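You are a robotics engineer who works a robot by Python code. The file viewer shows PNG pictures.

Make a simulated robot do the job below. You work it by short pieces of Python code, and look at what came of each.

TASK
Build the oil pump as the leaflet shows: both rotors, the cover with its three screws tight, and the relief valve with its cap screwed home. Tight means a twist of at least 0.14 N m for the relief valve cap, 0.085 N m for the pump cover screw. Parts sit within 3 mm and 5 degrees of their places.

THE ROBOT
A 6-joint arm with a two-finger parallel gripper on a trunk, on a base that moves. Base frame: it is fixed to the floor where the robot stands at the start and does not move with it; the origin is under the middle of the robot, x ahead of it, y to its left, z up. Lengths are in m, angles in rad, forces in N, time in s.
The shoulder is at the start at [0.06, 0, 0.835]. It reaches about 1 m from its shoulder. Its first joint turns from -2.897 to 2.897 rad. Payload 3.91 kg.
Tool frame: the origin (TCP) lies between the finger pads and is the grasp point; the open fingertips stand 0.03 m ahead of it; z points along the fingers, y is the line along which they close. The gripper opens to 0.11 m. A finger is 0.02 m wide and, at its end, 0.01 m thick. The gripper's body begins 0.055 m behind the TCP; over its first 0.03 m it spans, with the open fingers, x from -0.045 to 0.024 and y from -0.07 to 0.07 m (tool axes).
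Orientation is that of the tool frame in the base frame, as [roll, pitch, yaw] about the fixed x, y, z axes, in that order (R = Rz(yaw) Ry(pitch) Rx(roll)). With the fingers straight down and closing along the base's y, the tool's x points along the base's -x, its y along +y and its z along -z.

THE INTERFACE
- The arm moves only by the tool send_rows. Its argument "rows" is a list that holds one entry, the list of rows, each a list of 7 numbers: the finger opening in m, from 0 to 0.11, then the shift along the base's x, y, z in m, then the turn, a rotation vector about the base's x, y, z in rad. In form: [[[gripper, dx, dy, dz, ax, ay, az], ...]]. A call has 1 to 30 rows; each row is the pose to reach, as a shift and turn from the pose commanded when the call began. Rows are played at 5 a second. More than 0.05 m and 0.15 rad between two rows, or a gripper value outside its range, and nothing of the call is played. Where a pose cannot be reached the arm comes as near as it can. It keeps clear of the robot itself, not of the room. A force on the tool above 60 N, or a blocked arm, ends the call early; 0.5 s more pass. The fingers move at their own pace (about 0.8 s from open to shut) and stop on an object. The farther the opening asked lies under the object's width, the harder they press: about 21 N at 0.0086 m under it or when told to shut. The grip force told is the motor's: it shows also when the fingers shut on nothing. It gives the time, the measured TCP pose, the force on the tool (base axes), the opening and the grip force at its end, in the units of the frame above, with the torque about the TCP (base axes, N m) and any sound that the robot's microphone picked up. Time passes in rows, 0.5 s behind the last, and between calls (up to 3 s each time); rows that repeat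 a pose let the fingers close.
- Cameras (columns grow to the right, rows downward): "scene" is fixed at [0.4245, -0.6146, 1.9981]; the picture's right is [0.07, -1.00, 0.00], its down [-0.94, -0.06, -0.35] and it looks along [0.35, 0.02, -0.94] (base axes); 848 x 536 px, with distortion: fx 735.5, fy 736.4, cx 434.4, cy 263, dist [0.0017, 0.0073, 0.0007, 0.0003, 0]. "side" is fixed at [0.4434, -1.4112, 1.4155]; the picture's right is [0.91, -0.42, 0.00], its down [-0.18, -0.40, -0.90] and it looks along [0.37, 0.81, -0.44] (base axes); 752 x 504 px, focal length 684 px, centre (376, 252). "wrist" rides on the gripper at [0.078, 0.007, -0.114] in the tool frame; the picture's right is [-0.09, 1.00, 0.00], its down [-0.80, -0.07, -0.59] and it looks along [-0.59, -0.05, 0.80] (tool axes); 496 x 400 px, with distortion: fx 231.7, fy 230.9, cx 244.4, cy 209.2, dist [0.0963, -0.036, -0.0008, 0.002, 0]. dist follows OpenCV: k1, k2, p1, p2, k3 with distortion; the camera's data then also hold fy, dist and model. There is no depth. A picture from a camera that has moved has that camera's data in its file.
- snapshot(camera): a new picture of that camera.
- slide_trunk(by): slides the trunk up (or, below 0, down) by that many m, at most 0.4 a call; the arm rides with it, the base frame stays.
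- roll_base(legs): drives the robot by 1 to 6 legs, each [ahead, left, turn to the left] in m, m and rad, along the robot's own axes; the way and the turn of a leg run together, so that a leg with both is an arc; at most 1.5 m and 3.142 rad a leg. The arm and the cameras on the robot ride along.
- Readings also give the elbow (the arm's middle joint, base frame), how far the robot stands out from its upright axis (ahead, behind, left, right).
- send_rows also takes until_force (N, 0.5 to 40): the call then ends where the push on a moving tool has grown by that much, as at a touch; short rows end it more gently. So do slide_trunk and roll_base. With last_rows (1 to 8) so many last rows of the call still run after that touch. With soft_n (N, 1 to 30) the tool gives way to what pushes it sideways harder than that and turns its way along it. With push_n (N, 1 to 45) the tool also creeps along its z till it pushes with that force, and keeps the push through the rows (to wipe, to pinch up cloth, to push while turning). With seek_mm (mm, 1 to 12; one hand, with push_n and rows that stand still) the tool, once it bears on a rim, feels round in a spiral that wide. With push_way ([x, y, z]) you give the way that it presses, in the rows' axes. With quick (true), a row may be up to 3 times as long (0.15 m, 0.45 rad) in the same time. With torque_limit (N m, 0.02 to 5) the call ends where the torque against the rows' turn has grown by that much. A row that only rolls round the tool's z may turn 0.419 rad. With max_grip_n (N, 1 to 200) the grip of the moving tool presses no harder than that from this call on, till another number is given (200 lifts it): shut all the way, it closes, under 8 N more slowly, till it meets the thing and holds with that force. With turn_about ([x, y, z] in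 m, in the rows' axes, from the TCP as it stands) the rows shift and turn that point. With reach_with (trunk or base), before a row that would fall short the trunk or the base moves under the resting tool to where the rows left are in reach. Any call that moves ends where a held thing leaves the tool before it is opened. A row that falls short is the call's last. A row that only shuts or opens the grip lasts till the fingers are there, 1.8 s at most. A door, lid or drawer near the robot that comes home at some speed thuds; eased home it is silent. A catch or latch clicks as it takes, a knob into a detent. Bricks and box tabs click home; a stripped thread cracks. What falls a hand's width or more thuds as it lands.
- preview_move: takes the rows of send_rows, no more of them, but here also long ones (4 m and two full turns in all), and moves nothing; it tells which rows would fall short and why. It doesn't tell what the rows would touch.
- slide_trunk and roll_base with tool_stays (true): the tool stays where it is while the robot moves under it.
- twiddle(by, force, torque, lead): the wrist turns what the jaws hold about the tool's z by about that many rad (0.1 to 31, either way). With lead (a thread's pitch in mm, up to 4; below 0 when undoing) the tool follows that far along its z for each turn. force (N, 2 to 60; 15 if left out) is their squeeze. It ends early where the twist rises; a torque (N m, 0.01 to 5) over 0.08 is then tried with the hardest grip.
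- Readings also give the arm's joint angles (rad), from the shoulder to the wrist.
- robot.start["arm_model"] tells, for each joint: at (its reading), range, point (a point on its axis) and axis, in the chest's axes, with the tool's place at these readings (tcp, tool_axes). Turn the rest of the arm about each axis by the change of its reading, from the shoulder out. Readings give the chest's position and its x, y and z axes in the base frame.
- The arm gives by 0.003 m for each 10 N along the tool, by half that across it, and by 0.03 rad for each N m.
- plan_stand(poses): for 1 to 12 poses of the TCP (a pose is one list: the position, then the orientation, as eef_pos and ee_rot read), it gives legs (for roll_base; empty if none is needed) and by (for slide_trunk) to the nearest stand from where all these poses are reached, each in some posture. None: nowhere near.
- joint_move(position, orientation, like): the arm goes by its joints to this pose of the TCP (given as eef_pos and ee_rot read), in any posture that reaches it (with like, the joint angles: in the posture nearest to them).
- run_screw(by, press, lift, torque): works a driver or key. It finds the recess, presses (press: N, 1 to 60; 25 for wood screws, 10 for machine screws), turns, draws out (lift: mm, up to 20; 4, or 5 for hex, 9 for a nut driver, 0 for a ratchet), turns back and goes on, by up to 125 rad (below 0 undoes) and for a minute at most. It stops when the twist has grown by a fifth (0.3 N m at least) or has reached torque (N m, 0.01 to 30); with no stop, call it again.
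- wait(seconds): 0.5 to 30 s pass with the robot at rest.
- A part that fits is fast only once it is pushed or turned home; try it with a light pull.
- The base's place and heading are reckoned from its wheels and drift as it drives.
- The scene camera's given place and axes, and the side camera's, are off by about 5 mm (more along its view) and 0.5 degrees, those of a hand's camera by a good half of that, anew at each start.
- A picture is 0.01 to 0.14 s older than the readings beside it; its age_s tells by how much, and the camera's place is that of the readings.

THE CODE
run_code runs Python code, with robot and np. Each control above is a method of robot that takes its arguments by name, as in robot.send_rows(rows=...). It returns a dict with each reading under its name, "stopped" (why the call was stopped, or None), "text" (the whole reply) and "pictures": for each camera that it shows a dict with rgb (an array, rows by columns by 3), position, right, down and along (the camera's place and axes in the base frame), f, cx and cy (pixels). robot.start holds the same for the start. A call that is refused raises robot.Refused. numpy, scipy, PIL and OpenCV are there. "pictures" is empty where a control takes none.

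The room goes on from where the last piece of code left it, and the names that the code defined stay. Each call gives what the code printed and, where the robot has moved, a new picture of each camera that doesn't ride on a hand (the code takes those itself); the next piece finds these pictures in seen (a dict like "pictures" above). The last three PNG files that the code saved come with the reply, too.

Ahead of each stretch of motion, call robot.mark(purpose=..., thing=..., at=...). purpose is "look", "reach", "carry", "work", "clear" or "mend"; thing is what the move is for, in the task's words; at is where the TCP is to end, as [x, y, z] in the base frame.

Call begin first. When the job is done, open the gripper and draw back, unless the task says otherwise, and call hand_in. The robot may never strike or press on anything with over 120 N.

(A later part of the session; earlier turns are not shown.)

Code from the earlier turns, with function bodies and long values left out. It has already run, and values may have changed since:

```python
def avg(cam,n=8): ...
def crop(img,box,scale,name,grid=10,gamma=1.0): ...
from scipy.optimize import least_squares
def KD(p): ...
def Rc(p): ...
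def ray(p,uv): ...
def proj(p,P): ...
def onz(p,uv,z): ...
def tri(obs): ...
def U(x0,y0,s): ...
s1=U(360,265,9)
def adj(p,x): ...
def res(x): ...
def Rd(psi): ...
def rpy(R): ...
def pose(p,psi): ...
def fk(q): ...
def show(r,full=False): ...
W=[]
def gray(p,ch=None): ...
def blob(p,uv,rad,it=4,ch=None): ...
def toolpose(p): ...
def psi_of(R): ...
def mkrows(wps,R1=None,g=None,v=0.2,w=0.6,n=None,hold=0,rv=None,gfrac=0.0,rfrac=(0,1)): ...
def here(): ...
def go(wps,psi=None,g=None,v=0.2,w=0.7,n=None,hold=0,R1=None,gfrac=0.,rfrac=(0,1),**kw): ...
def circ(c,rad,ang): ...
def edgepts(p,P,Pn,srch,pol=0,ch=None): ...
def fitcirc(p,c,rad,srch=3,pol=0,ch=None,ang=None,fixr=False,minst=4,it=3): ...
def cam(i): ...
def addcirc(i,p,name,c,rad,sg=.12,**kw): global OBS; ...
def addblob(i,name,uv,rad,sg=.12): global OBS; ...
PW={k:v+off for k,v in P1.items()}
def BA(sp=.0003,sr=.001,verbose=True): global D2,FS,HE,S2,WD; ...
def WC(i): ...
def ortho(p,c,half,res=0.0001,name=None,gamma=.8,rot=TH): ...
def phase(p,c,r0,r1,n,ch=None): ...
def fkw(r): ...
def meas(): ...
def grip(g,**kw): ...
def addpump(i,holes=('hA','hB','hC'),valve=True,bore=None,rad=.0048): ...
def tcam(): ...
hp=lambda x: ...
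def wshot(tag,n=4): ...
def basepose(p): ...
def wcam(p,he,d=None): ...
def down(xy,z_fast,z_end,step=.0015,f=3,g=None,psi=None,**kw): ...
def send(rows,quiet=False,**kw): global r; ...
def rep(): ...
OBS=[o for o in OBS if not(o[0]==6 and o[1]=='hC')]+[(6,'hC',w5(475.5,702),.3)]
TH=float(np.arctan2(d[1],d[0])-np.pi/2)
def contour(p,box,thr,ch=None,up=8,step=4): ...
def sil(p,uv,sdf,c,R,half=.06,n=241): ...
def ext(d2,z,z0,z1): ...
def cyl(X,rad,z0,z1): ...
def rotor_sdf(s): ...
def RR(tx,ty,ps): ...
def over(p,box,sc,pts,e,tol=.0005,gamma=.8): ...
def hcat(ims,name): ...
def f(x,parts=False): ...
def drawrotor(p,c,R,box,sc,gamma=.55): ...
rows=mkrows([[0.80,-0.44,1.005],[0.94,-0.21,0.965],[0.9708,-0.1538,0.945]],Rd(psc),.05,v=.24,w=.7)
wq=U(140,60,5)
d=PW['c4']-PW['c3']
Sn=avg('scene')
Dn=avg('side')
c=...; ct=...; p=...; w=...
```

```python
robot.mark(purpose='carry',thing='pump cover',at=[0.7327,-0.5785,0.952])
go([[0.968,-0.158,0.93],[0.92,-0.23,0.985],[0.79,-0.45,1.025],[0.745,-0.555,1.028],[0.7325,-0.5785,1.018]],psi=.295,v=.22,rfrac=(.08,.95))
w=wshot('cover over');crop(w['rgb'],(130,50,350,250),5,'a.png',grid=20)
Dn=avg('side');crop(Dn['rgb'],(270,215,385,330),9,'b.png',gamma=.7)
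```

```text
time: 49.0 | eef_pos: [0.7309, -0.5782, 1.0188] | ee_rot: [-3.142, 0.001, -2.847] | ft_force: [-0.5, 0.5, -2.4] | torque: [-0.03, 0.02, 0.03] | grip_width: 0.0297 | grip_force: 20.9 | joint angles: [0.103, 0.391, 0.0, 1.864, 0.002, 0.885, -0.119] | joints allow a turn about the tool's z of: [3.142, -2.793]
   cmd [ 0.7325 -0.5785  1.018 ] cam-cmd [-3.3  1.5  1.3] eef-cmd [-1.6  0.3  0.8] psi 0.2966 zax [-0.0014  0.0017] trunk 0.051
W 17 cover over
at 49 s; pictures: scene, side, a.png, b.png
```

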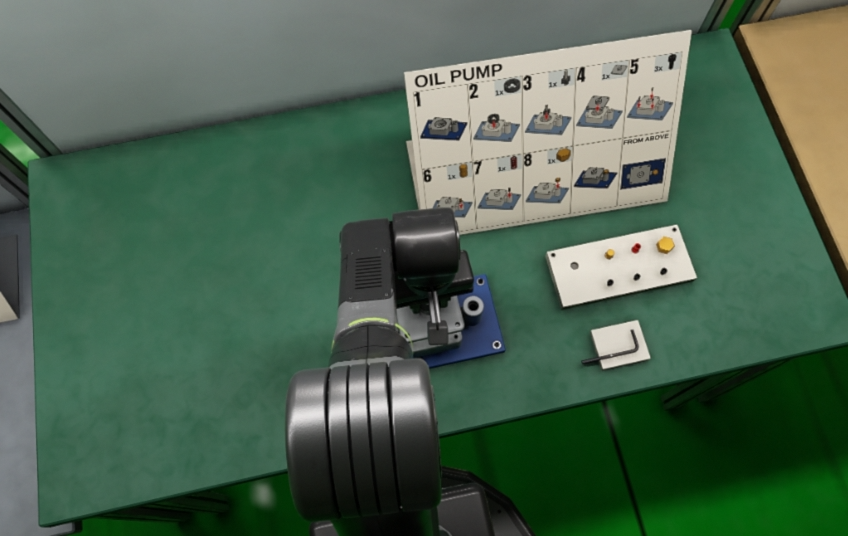

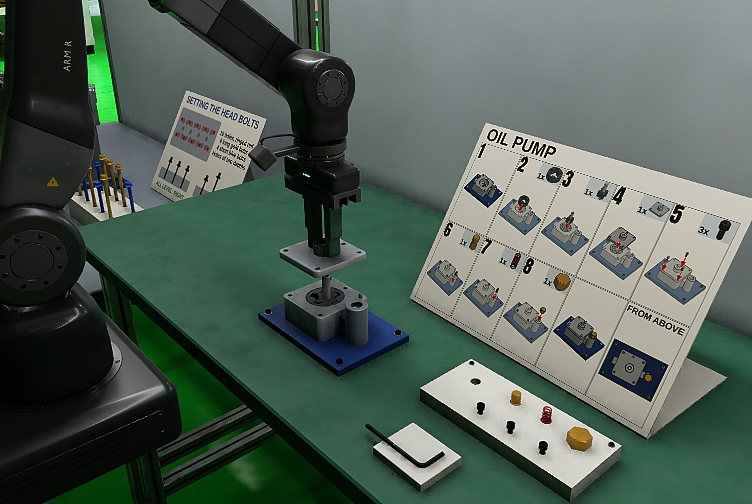

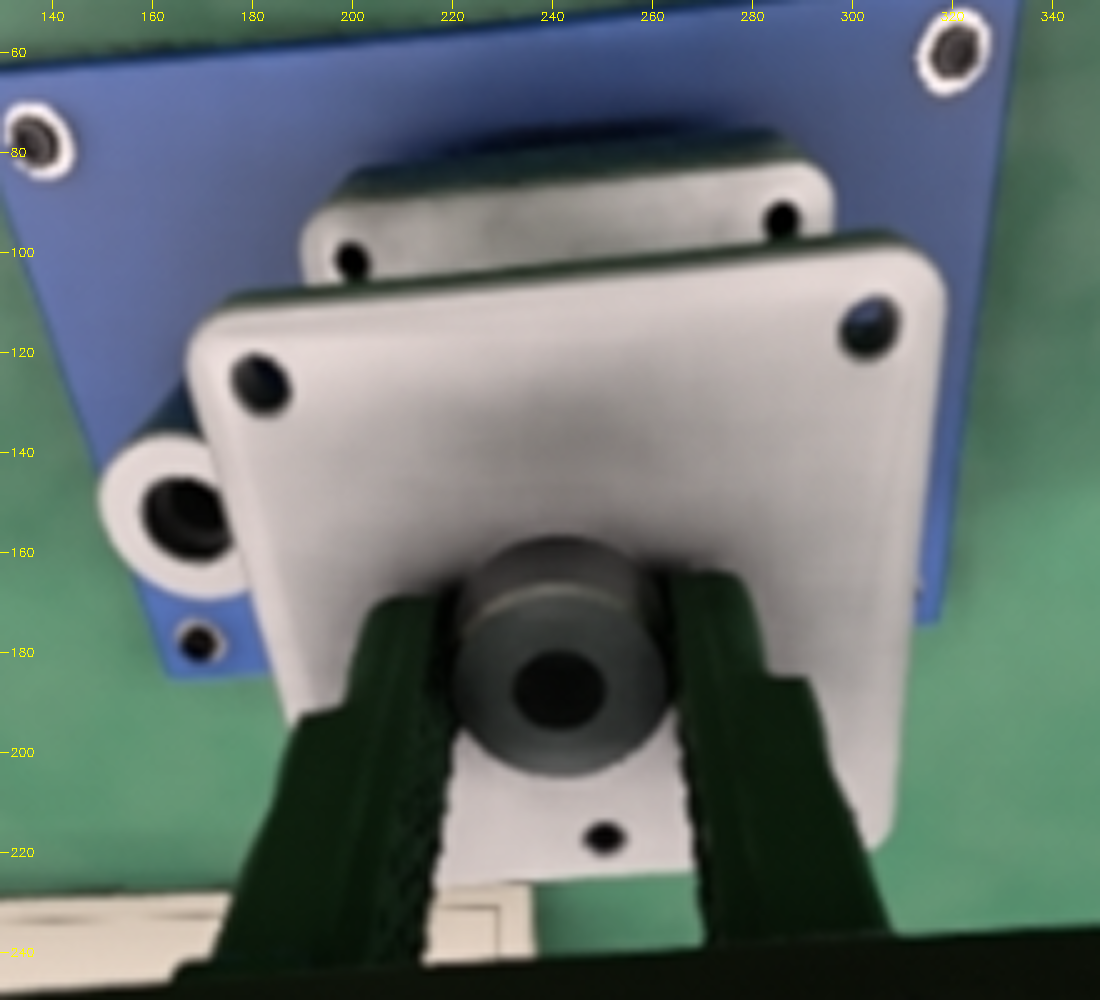

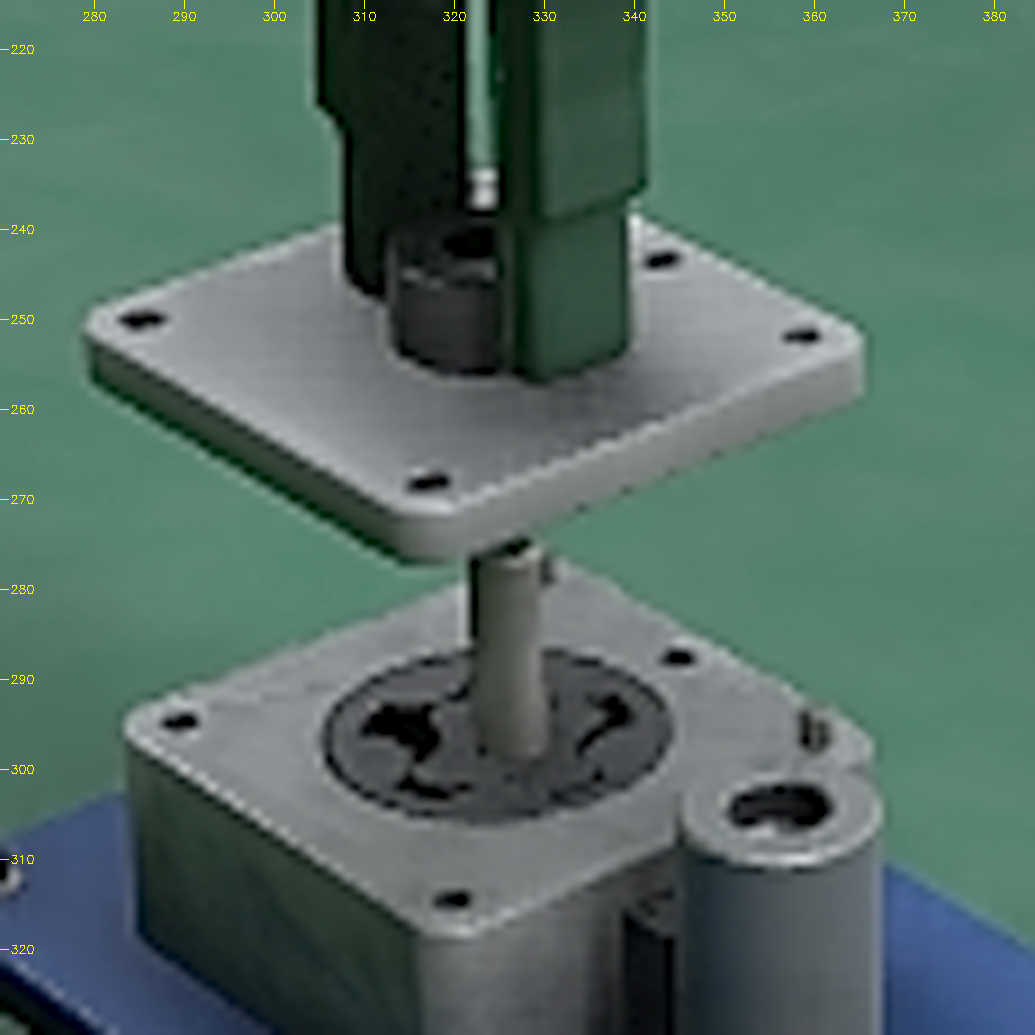

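```python
def loc(i,sp=.0007,sr=.002):
    i=i if i>=0 else len(W)+i
    ob=[o for o in OBS if o[0]==i];X=np.array([PW[o[1]] for o in ob]);uv=np.array([o[2] for o in ob]);sg=np.array([o[3] for o in ob])
    f=lambda d:np.r_[((proj(wcam(W[i],HE,d),X)-uv)/sg[:,None]).ravel(),d[:3]/sp,d[3:]/sr]
    o=least_squares(f,np.zeros(6),x_scale=1e-3,loss='soft_l1',f_scale=2);WD[i]=o.x;p=WC(i)
    print('loc',i,'cost %.1f'%o.cost,'d',np.round(o.x*1e3,1),'t',p['t'],'t-cmd',np.round((p['t']-W[i]['cmd'])*1e3,1),'zax',p['R'][:2,2],'psi %.4f'%psi_of(p['R']));return p
p=WC(17)
for k in('hA','hB'): addcirc(17,p,k,PW[k],.003,pol=1,srch=2.5,sg=.15,ang=TH+np.pi+np.linspace(-2.2,2.2,50))
addcirc(17,p,'valve',PW['valve'],.0083,pol=1,srch=2.5,sg=.15,ang=TH-np.pi/2+np.linspace(-2,2,50))
p=loc(17)
wz=U(130,50,5);dz=U(270,215,9);Dq=D2|{'rgb':Dn['rgb']};X={}
for k,a,b in(('hA',(869,328),(142,319)),('hB',(262,385),(428,482)),('hC',(604,838),(661,260))):
    c=fitcirc(p,onz(p,wz(*a),.985),.0034,pol=1,srch=2)[0]
    X[k],e=tri([(p,proj(p,c)),(Dq,blob(Dq,dz(*b),3.3))]);print(k,X[k],np.round((X[k]-PW[k])*1e3,2),e)
d=X['hA']-X['hB'];print('yaw',np.arctan2(d[1],d[0])-np.pi/2,np.linalg.norm(d));d=PW['hA']-PW['hB'];print(np.arctan2(d[1],d[0])-np.pi/2,np.linalg.norm(d))
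zc=np.mean([X[k][2] for k in X]);print(fitcirc(p,onz(p,wz(559,690),zc+.0153),.006,pol=1,minst=2))
```

```text
17 hA [ 0.6855 -0.5496  0.9108] r 2.94 e 0.01 50
17 hB [ 0.7068 -0.6205  0.9107] r 2.89 e 0.02 50
17 valve [ 0.7525 -0.6436  0.9283] r 8.24 e 0.08 50
loc 17 cost 1.0 d [ 0.2 -0.6 -0.4 -0.7 -0.3  1. ] t [ 0.731  -0.5784  1.0183] t-cmd [-1.5  0.1  0.3] zax [0.     0.0001] psi 0.2965
hA [ 0.6837 -0.5508  0.9849] [-1.97 -0.36 74.03] [array([-0. ,  0.1]), array([-0.,  0.])]
hB [ 0.706  -0.6216  0.9842] [-1.01 -0.51 73.49] [array([-0.1,  0.5]), array([-0.2,  0.1])]
hC [ 0.7668 -0.564   0.9842] [-1.3   0.18 73.46] [array([-0.1,  0.4]), array([-0.2,  0.2])]
yaw 0.3042862433198248 0.07426981692088415
0.29260146526703457 0.07384679915330866
(array([ 0.7316, -0.5785,  0.9997]), np.float64(0.0061019821567484325), np.float64(0.0009170795914502025), 90)
at 49 s; pictures: none, as the robot has not moved
```

```python
for i in(5,6,7,11,12,13): loc(i)
p=WC(17);CTL={k:p['R'].T@(X[k]-p['t']) for k in X};CTL['boss']=p['R'].T@(np.array([.7316,-.5785,.9997])-p['t'])
# extra landmarks: washers of the plate's bolts
for nm,(a,b) in {'wFL':(-1,1),'wFR':(-1,-1),'wBL':(1,1),'wBR':(1,-1)}.items():
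    PW[nm]=onz(S2,{'wFL':s1(261,931),'wFR':s1(1232,718),'wBL':s1(143,347),'wBR':s1(1085,150)}[nm],.871);print(nm,PW[nm])
go([0.7327,-0.5785,0.990],psi=.286,v=.05)
w=wshot('cover low');crop(w['rgb'],(130,50,350,250),5,'a.png',grid=20)
Dn=avg('side');crop(Dn['rgb'],(270,215,385,330),9,'b.png',gamma=.7)
def coverfit(i,Dn):
    i=i if i>=0 else len(W)+i
    Dq=D2|{'rgb':Dn['rgb']};p=WC(i)
    ks=('hA','hB','hC');uvD=np.array([blob(Dq,proj(Dq,p['t']+p['R']@CTL[k]),3.3) for k in ks])
    p17=WC(17);bias=np.array([blob(D17,proj(D17,p17['t']+p17['R']@CTL[k]),3.3)-proj(D17,p17['t']+p17['R']@CTL[k]) for k in ks])
    addcirc(i,p,'valve',PW['valve'],.0083,pol=1,srch=3,sg=.15)
    uvV=OBS[-1][2]
    def f(d):
        q=wcam(W[i],HE,d)
        return np.r_[(proj(Dq,np.array([q['t']+q['R']@CTL[k] for k in ks]))+bias-uvD).ravel()/.15,(proj(q,PW['valve'])-uvV)/.15,d[:3]/.0008,d[3:]/.002]
    o=least_squares(f,np.zeros(6),x_scale=1e-3);WD[i]=o.x;p=WC(i)
    print('cost',o.cost,o.x*1e3,'t',p['t'],'boss',p['t']+p['R']@CTL['boss'],'psi',psi_of(p['R']))
    for k in ks: print(k,np.round((p['t']+p['R']@CTL[k]-PW[k])*1e3,2))
D17=Dq
coverfit(-1,Dn)
```

```text
loc 5 cost 0.9 d [ 0.3 -0.2  0.4  0.6 -0.2 -1.4] t [ 0.7319 -0.5753  0.9757] t-cmd [-0.   0.   0.7] zax [ 0.002  -0.0026] psi 0.8927
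loc 6 cost 1.4 d [-0.2 -0.9 -0.1  0.5  0.1 -0.3] t [ 0.7314 -0.575   0.9421] t-cmd [-0.2 -0.9 -0.1] zax [ 0.0017 -0.0034] psi 0.8918
loc 7 cost 1.1 d [ 0.1 -0.2  0.5 -0.5 -0.3  0.2] t [ 0.7318 -0.5754  0.9916] t-cmd [ 0.2 -0.2  1.6] zax [ 0.0005 -0.0025] psi 0.7017
loc 11 cost 1.0 d [ 0.3 -0.1 -0.4  0.1 -0.1 -1.2] t [ 0.7332 -0.5779  1.0035] t-cmd [ 0.5  0.3 -1.5] zax [ 0.0012 -0.0022] psi 0.2686
loc 12 cost 0.8 d [-0.4  0.1  0.2 -0.6  0.3  1.1] t [ 0.7329 -0.5784  0.9515] t-cmd [ 0.5 -0.1  0.2] zax [-0.0008 -0.0027] psi 0.2772
loc 13 cost 0.7 d [-0.3  0.5 -0.1  0.5  0.   0.1] t [ 0.7312 -0.5784  0.9984] t-cmd [-1.2 -0.1  1.4] zax [-0.002  -0.0023] psi 0.2912
wFL [ 0.6589 -0.5206  0.871 ]
wFR [ 0.7092 -0.6866  0.871 ]
wBL [ 0.7624 -0.4894  0.871 ]
wBR [ 0.8121 -0.6553  0.871 ]
time: 50.1 | eef_pos: [0.733, -0.5797, 0.9915] | ee_rot: [3.14, 0.001, -2.852] | ft_force: [0.3, 0.6, -1.4] | torque: [-0.01, -0.01, -0.01] | grip_width: 0.0297 | grip_force: 20.4 | joint angles: [0.103, 0.452, 0.0, 1.888, 0.002, 0.801, -0.112] | joints allow a turn about the tool's z of: [2.967, -2.793]
   cmd [ 0.7327 -0.5785  0.99  ] cam-cmd [ 0.5 -1.2  0.7] eef-cmd [ 0.3 -1.2  1.5] psi 0.2886 zax [-0.0014  0.001 ] trunk 0.051
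W 18 cover low
18 valve [ 0.7531 -0.645   0.9283] r 8.44 e 0.08 90
cost 20.376966763071966 [-0.7956  0.9974  0.1899 -0.9302  0.3529  2.4412] t [ 0.7322 -0.5783  0.991 ] boss [ 0.7327 -0.5784  0.9723] psi 0.29061545937331
hA [-0.66  0.01 46.7 ]
hB [-0.13 -0.26 46.15]
hC [-0.07  0.07 46.06]
at 50 s; pictures: scene, side, a.png, b.png
```

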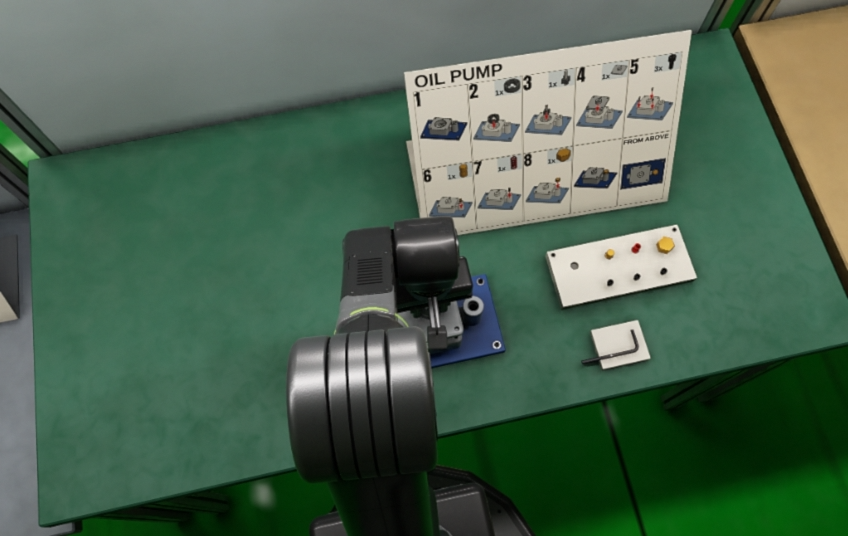

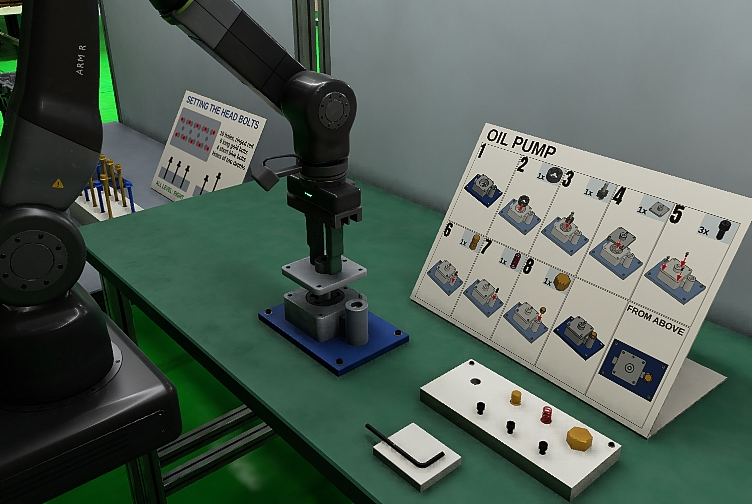

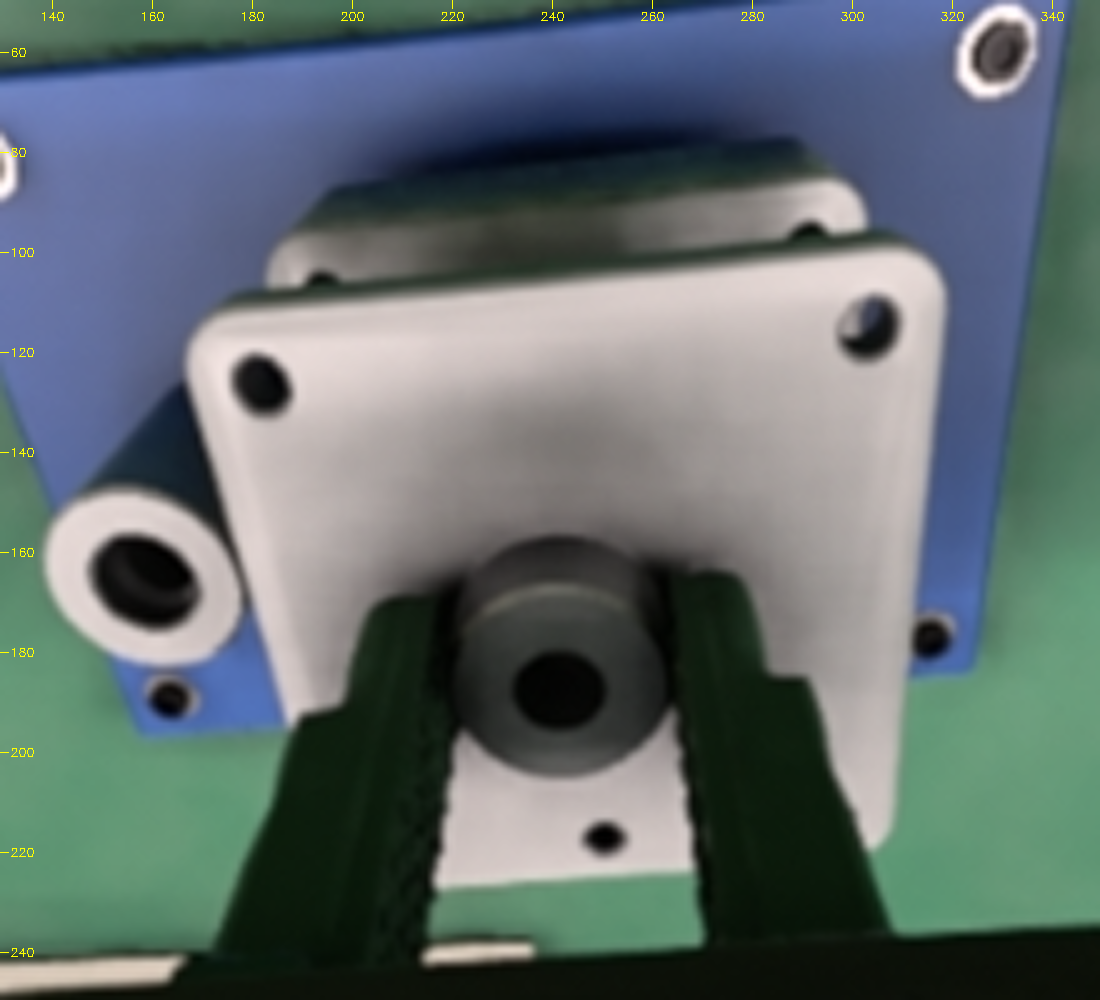

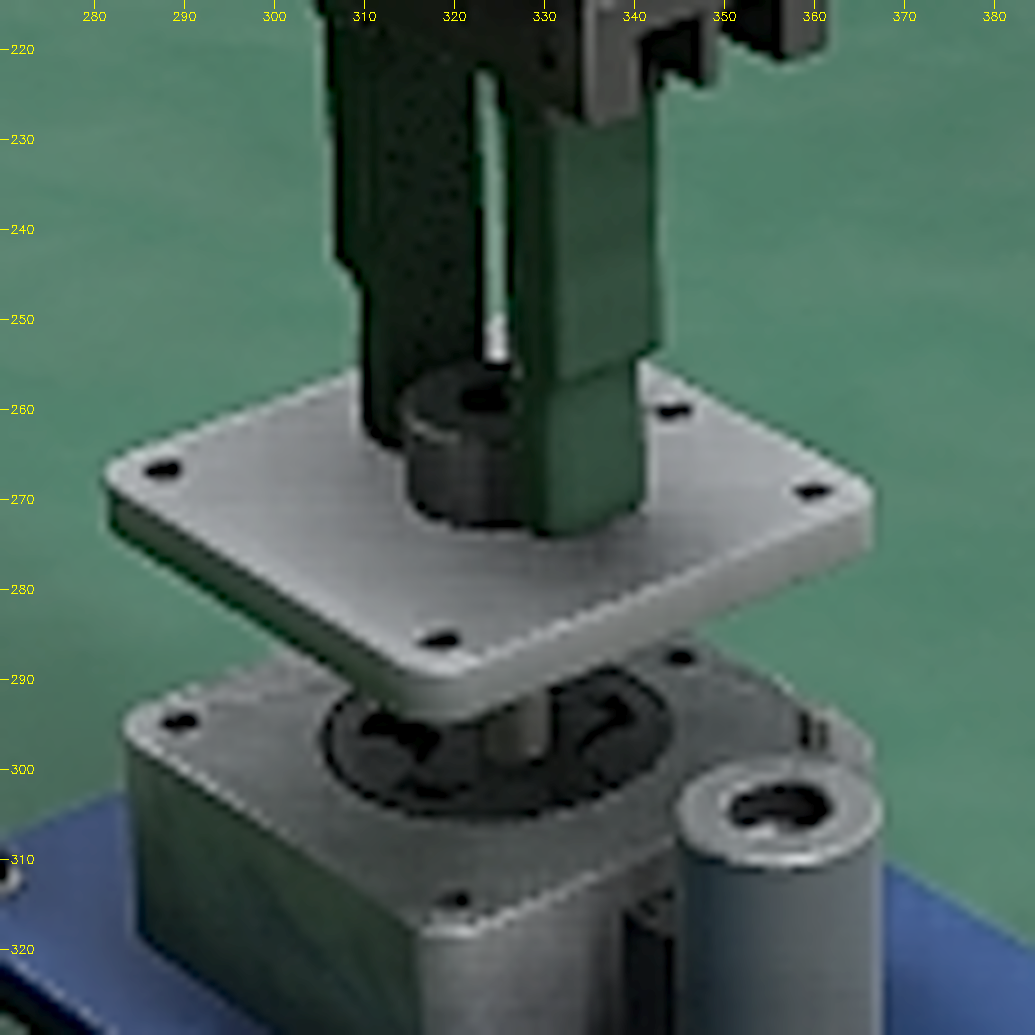

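```python
down([0.7327,-0.5785],0.987,0.948,.0017,f=5,psi=.283)
w=wshot('cover on');crop(w['rgb'],(130,50,350,250),5,'a.png',grid=20)
Dn=avg('side');crop(Dn['rgb'],(270,215,385,330),9,'b.png',gamma=.7)
coverfit(-1,Dn)
```

```text
time: 55.0 | eef_pos: [0.7343, -0.5776, 0.9538] | ee_rot: [3.142, 0.001, -2.86] | ft_force: [-0.2, 0.5, -2.6] | torque: [-0.01, 0.06, 0.03] | grip_width: 0.0297 | grip_force: 21.4 | joint angles: [0.103, 0.536, 0.0, 1.916, 0.0, 0.689, -0.101] | joints allow a turn about the tool's z of: [2.967, -2.793] | stopped in row 22: the force on the tool changed by as much as was asked; the commanded pose now lies on the row's line, as far along as the tool got
   cmd [ 0.7327 -0.5785  0.9543] cam-cmd [ 0.7 -0.3  0.5] eef-cmd [ 1.6  0.9 -0.5] psi 0.2794 zax [-0.0018  0.0005] trunk 0.051
W 19 cover on
19 valve [ 0.7534 -0.6441  0.9283] r 8.44 e 0.09 90
cost 6.3350679069683675 [-0.7686 -0.0044 -0.1234 -1.1122 -0.0816  1.6032] t [ 0.7328 -0.5783  0.9542] boss [ 0.7333 -0.5784  0.9355] psi 0.28286707111199627
hA [0.15 0.41 9.84]
hB [ 0.14 -0.04  9.37]
hC [ 0.64 -0.18  9.26]
at 55 s; pictures: scene, side, a.png, b.png
```

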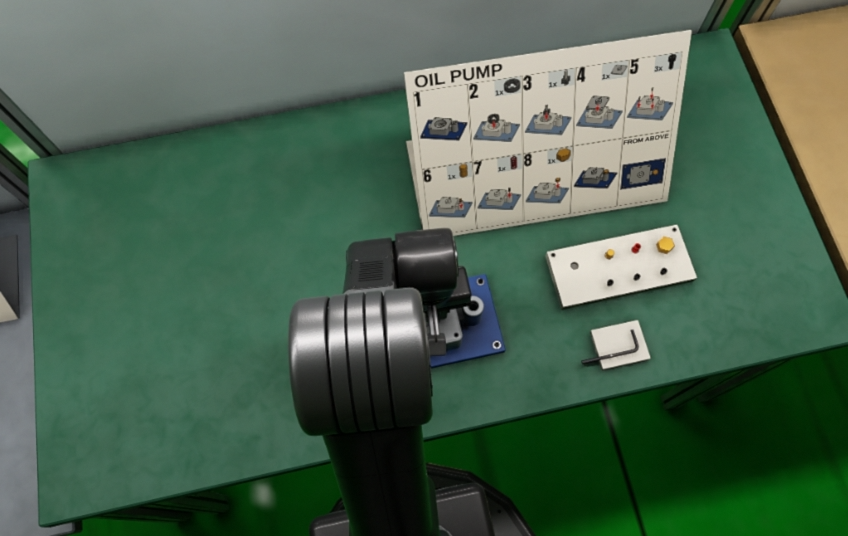

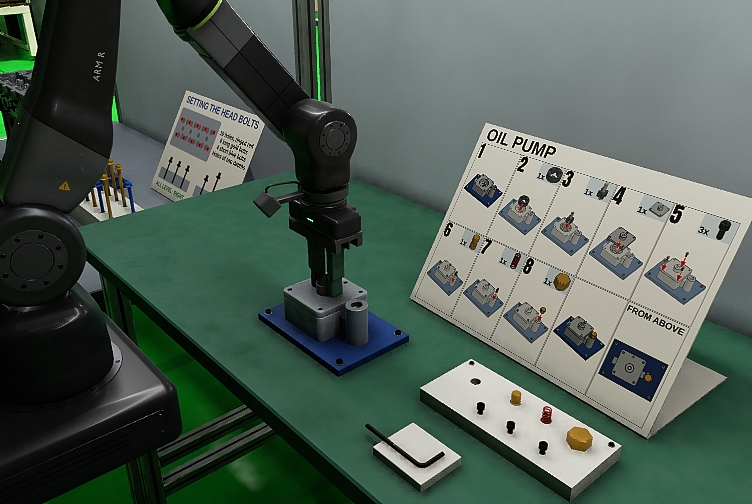

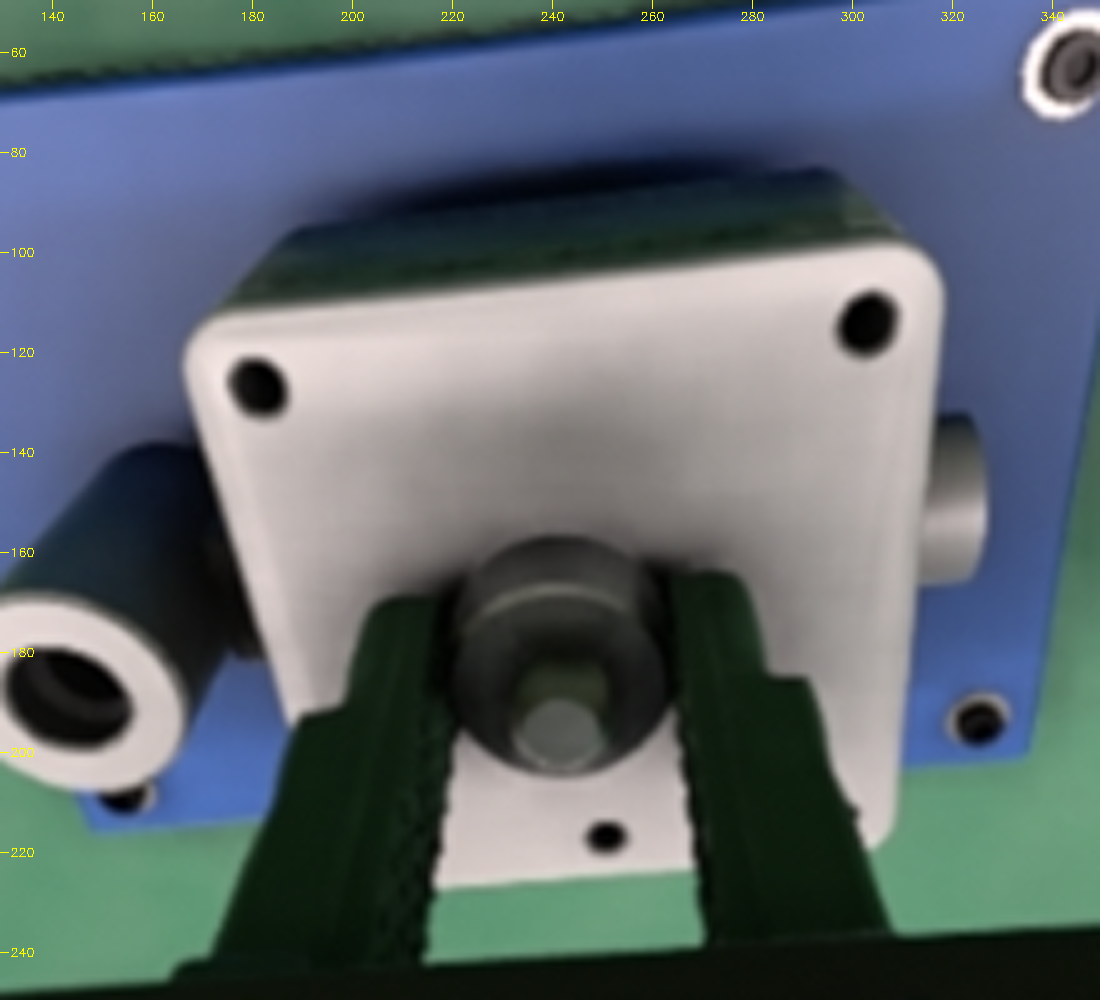

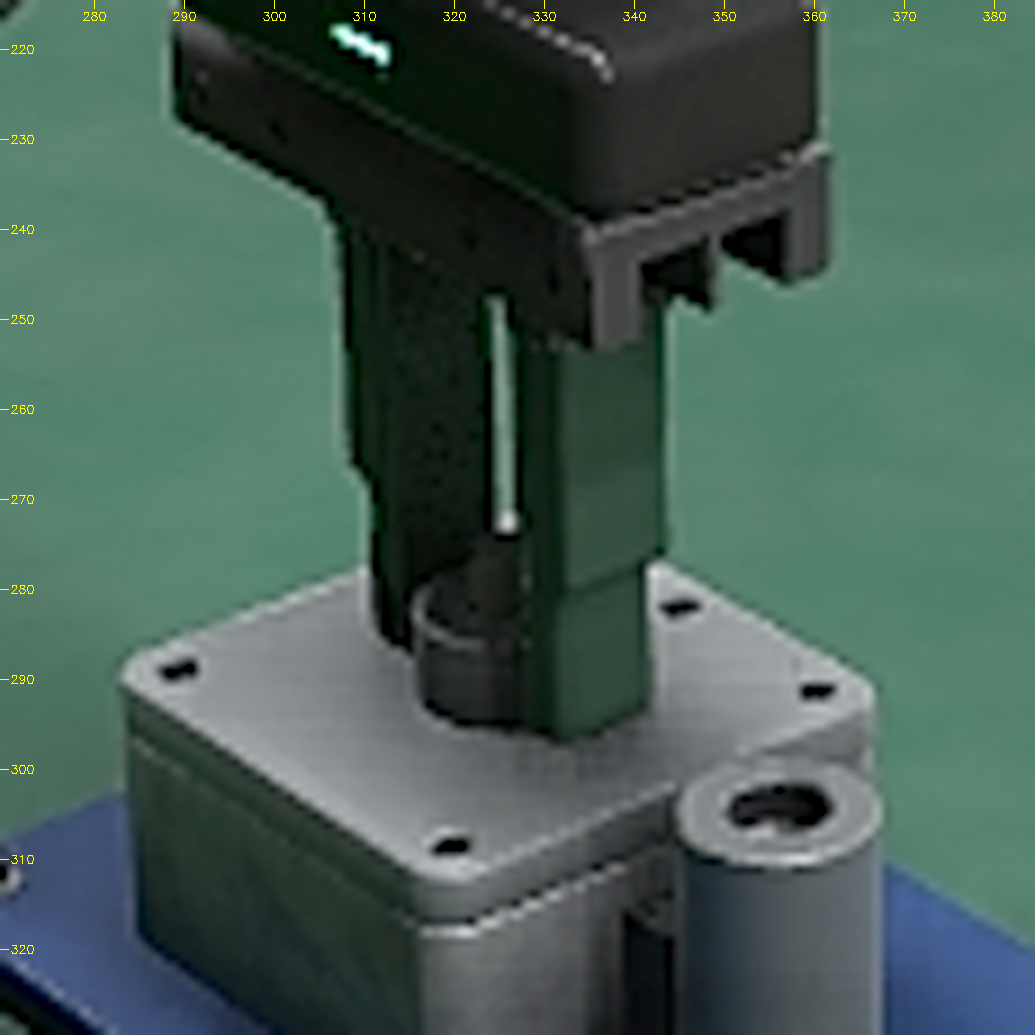

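```python
robot.mark(purpose='work',thing='pump cover',at=[0.7327,-0.5785,0.952])
send([[0,0,0,-.0008*(i+1),0,0,0] for i in range(8)],until_force=12)
w=wshot('cover pressed')
Dn=avg('side');crop(Dn['rgb'],(270,215,385,330),9,'b.png',gamma=.7)
coverfit(-1,Dn)
```

```text
time: 57.0 | eef_pos: [0.7344, -0.5774, 0.9538] | ee_rot: [3.14, -0.001, -2.86] | ft_force: [-1.3, 0.6, -1.9] | torque: [-0.06, 0.04, 0.04] | grip_width: 0.0297 | grip_force: 21.0 | joint angles: [0.101, 0.536, 0.0, 1.915, 0.002, 0.693, -0.103] | joints allow a turn about the tool's z of: [2.967, -2.793] | stopped in row 7: the force on the tool changed by as much as was asked; the commanded pose now lies on the row's line, as far along as the tool got
   cmd [ 0.7327 -0.5785  0.9543] cam-cmd [ 0.8 -0.   0.5] eef-cmd [ 1.7  1.1 -0.5] psi 0.2808 zax [-0.0034  0.0007] trunk 0.051
W 20 cover pressed
20 valve [ 0.7531 -0.6441  0.9283] r 8.41 e 0.12 90
cost 7.156634630892529 [-0.6828  0.0163 -0.1418 -1.6501 -0.5873  2.4778] t [ 0.7329 -0.5781  0.9541] boss [ 0.7335 -0.5782  0.9355] psi 0.28421533269377297
hA [0.24 0.51 9.86]
hB [0.32 0.1  9.37]
hC [0.74 0.04 9.2 ]
at 57 s; pictures: scene, side, b.png
```

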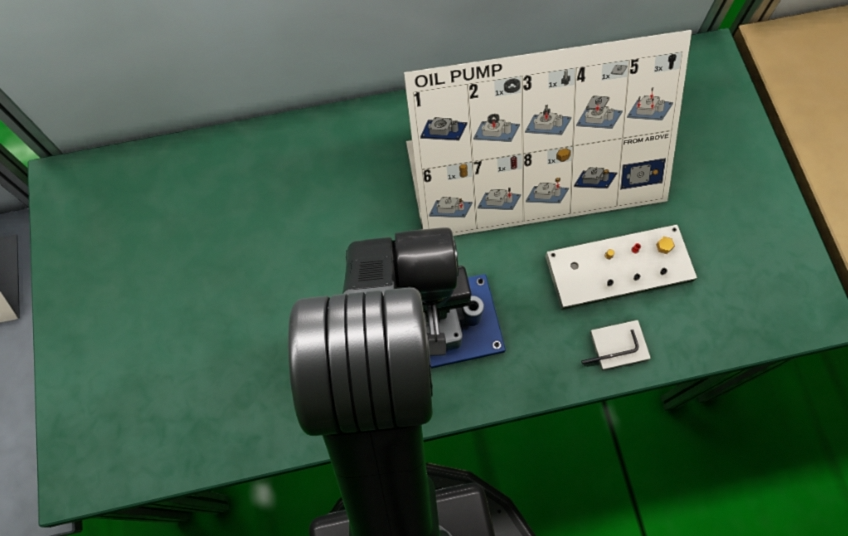

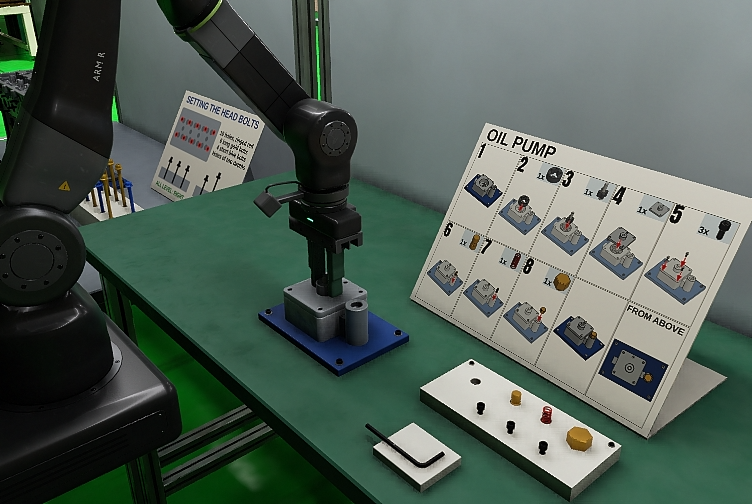

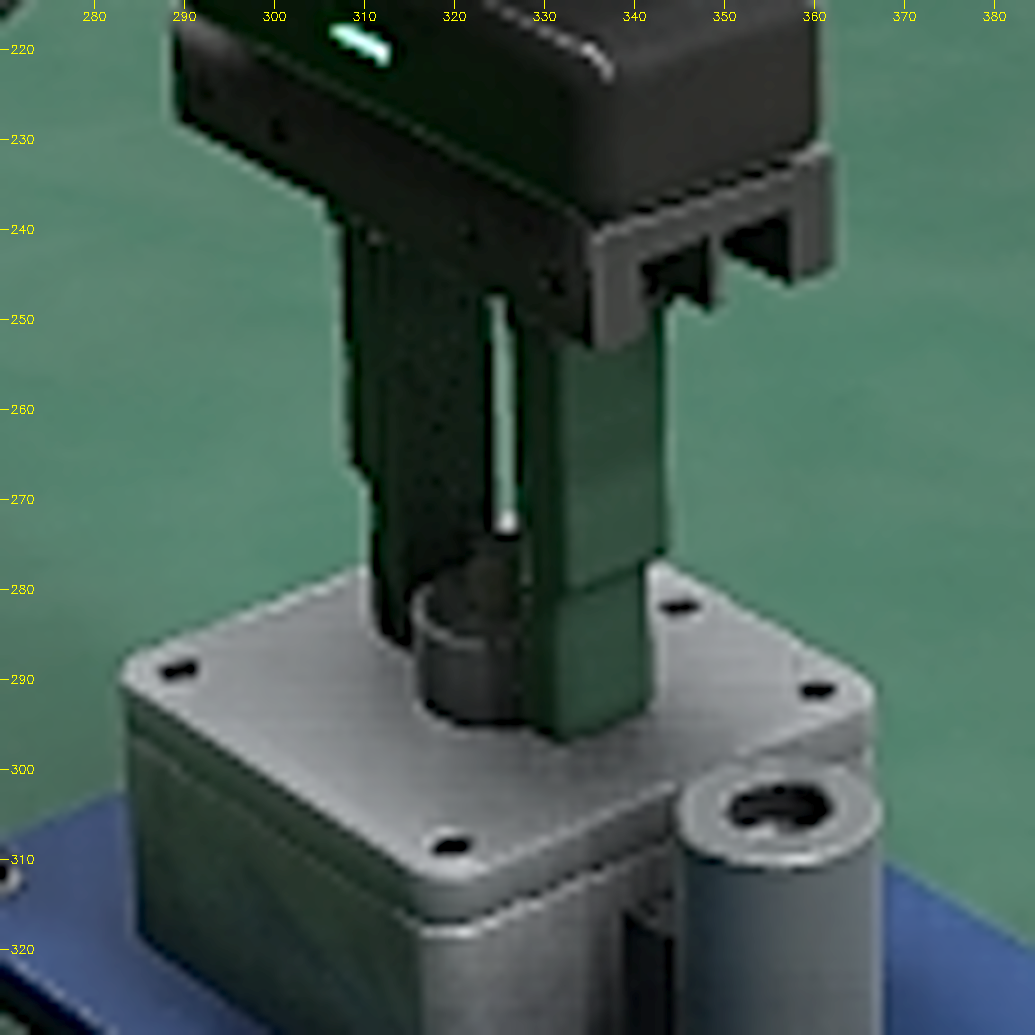

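```python
robot.mark(purpose='clear',thing='pump cover',at=[0.7327,-0.5785,0.995])
grip(.042,quiet=True)
go([0.7327,-0.5785,0.995],psi=.283,g=.042,v=.12)
w=wshot('cover seated');crop(w['rgb'],(130,50,350,250),5,'a.png',grid=20)
robot.mark(purpose='reach',thing='pump cover screw',at=[0.8203,-0.8614,0.915])
go([[0.765,-0.68,1.0],[0.81,-0.83,0.965],[0.8203,-0.8616,0.935]],psi=.29,g=.024,v=.22,gfrac=.2)
w=wshot('over s1');crop(w['rgb'],(130,110,330,250),6,'b.png',grid=20)
Sn=avg('scene');Dn=avg('side');crop(Dn['rgb'],(270,260,385,350),9,'c.png',gamma=.7)
```

```text
time: 58.6 | eef_pos: [0.7338, -0.577, 0.9939] | ee_rot: [3.14, -0.002, -2.859] | ft_force: [-0.1, 0.7, 0.4] | torque: [-0.01, -0.01, -0.01] | grip_width: 0.0415 | grip_force: 0.0 | joint angles: [0.099, 0.445, 0.0, 1.881, 0.002, 0.817, -0.101] | joints allow a turn about the tool's z of: [2.967, -2.793]
   cmd [ 0.7327 -0.5785  0.995 ] cam-cmd [-0.3  0.9  0.2] eef-cmd [ 1.1  1.5 -1.1] psi 0.2814 zax [-0.0017 -0.0001] trunk 0.051
W 21 cover seated
time: 61.4 | eef_pos: [0.8229, -0.8602, 0.9351] | ee_rot: [-3.141, 0.002, -2.85] | ft_force: [-0.5, -0.3, 0.0] | torque: [0.02, 0.02, 0.0] | grip_width: 0.0235 | grip_force: 0.1 | joint angles: [0.707, 0.826, 0.0, 1.41, 0.0, 0.904, -0.717] | joints allow a turn about the tool's z of: [3.665, -2.269]
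   cmd [ 0.8203 -0.8616  0.935 ] cam-cmd [0.7 0.7 0.2] eef-cmd [2.6 1.4 0.1] psi 0.2907 zax [0.0015 0.0024] trunk 0.051
W 22 over s1
at 61 s; pictures: scene, side, a.png, b.png, c.png
```

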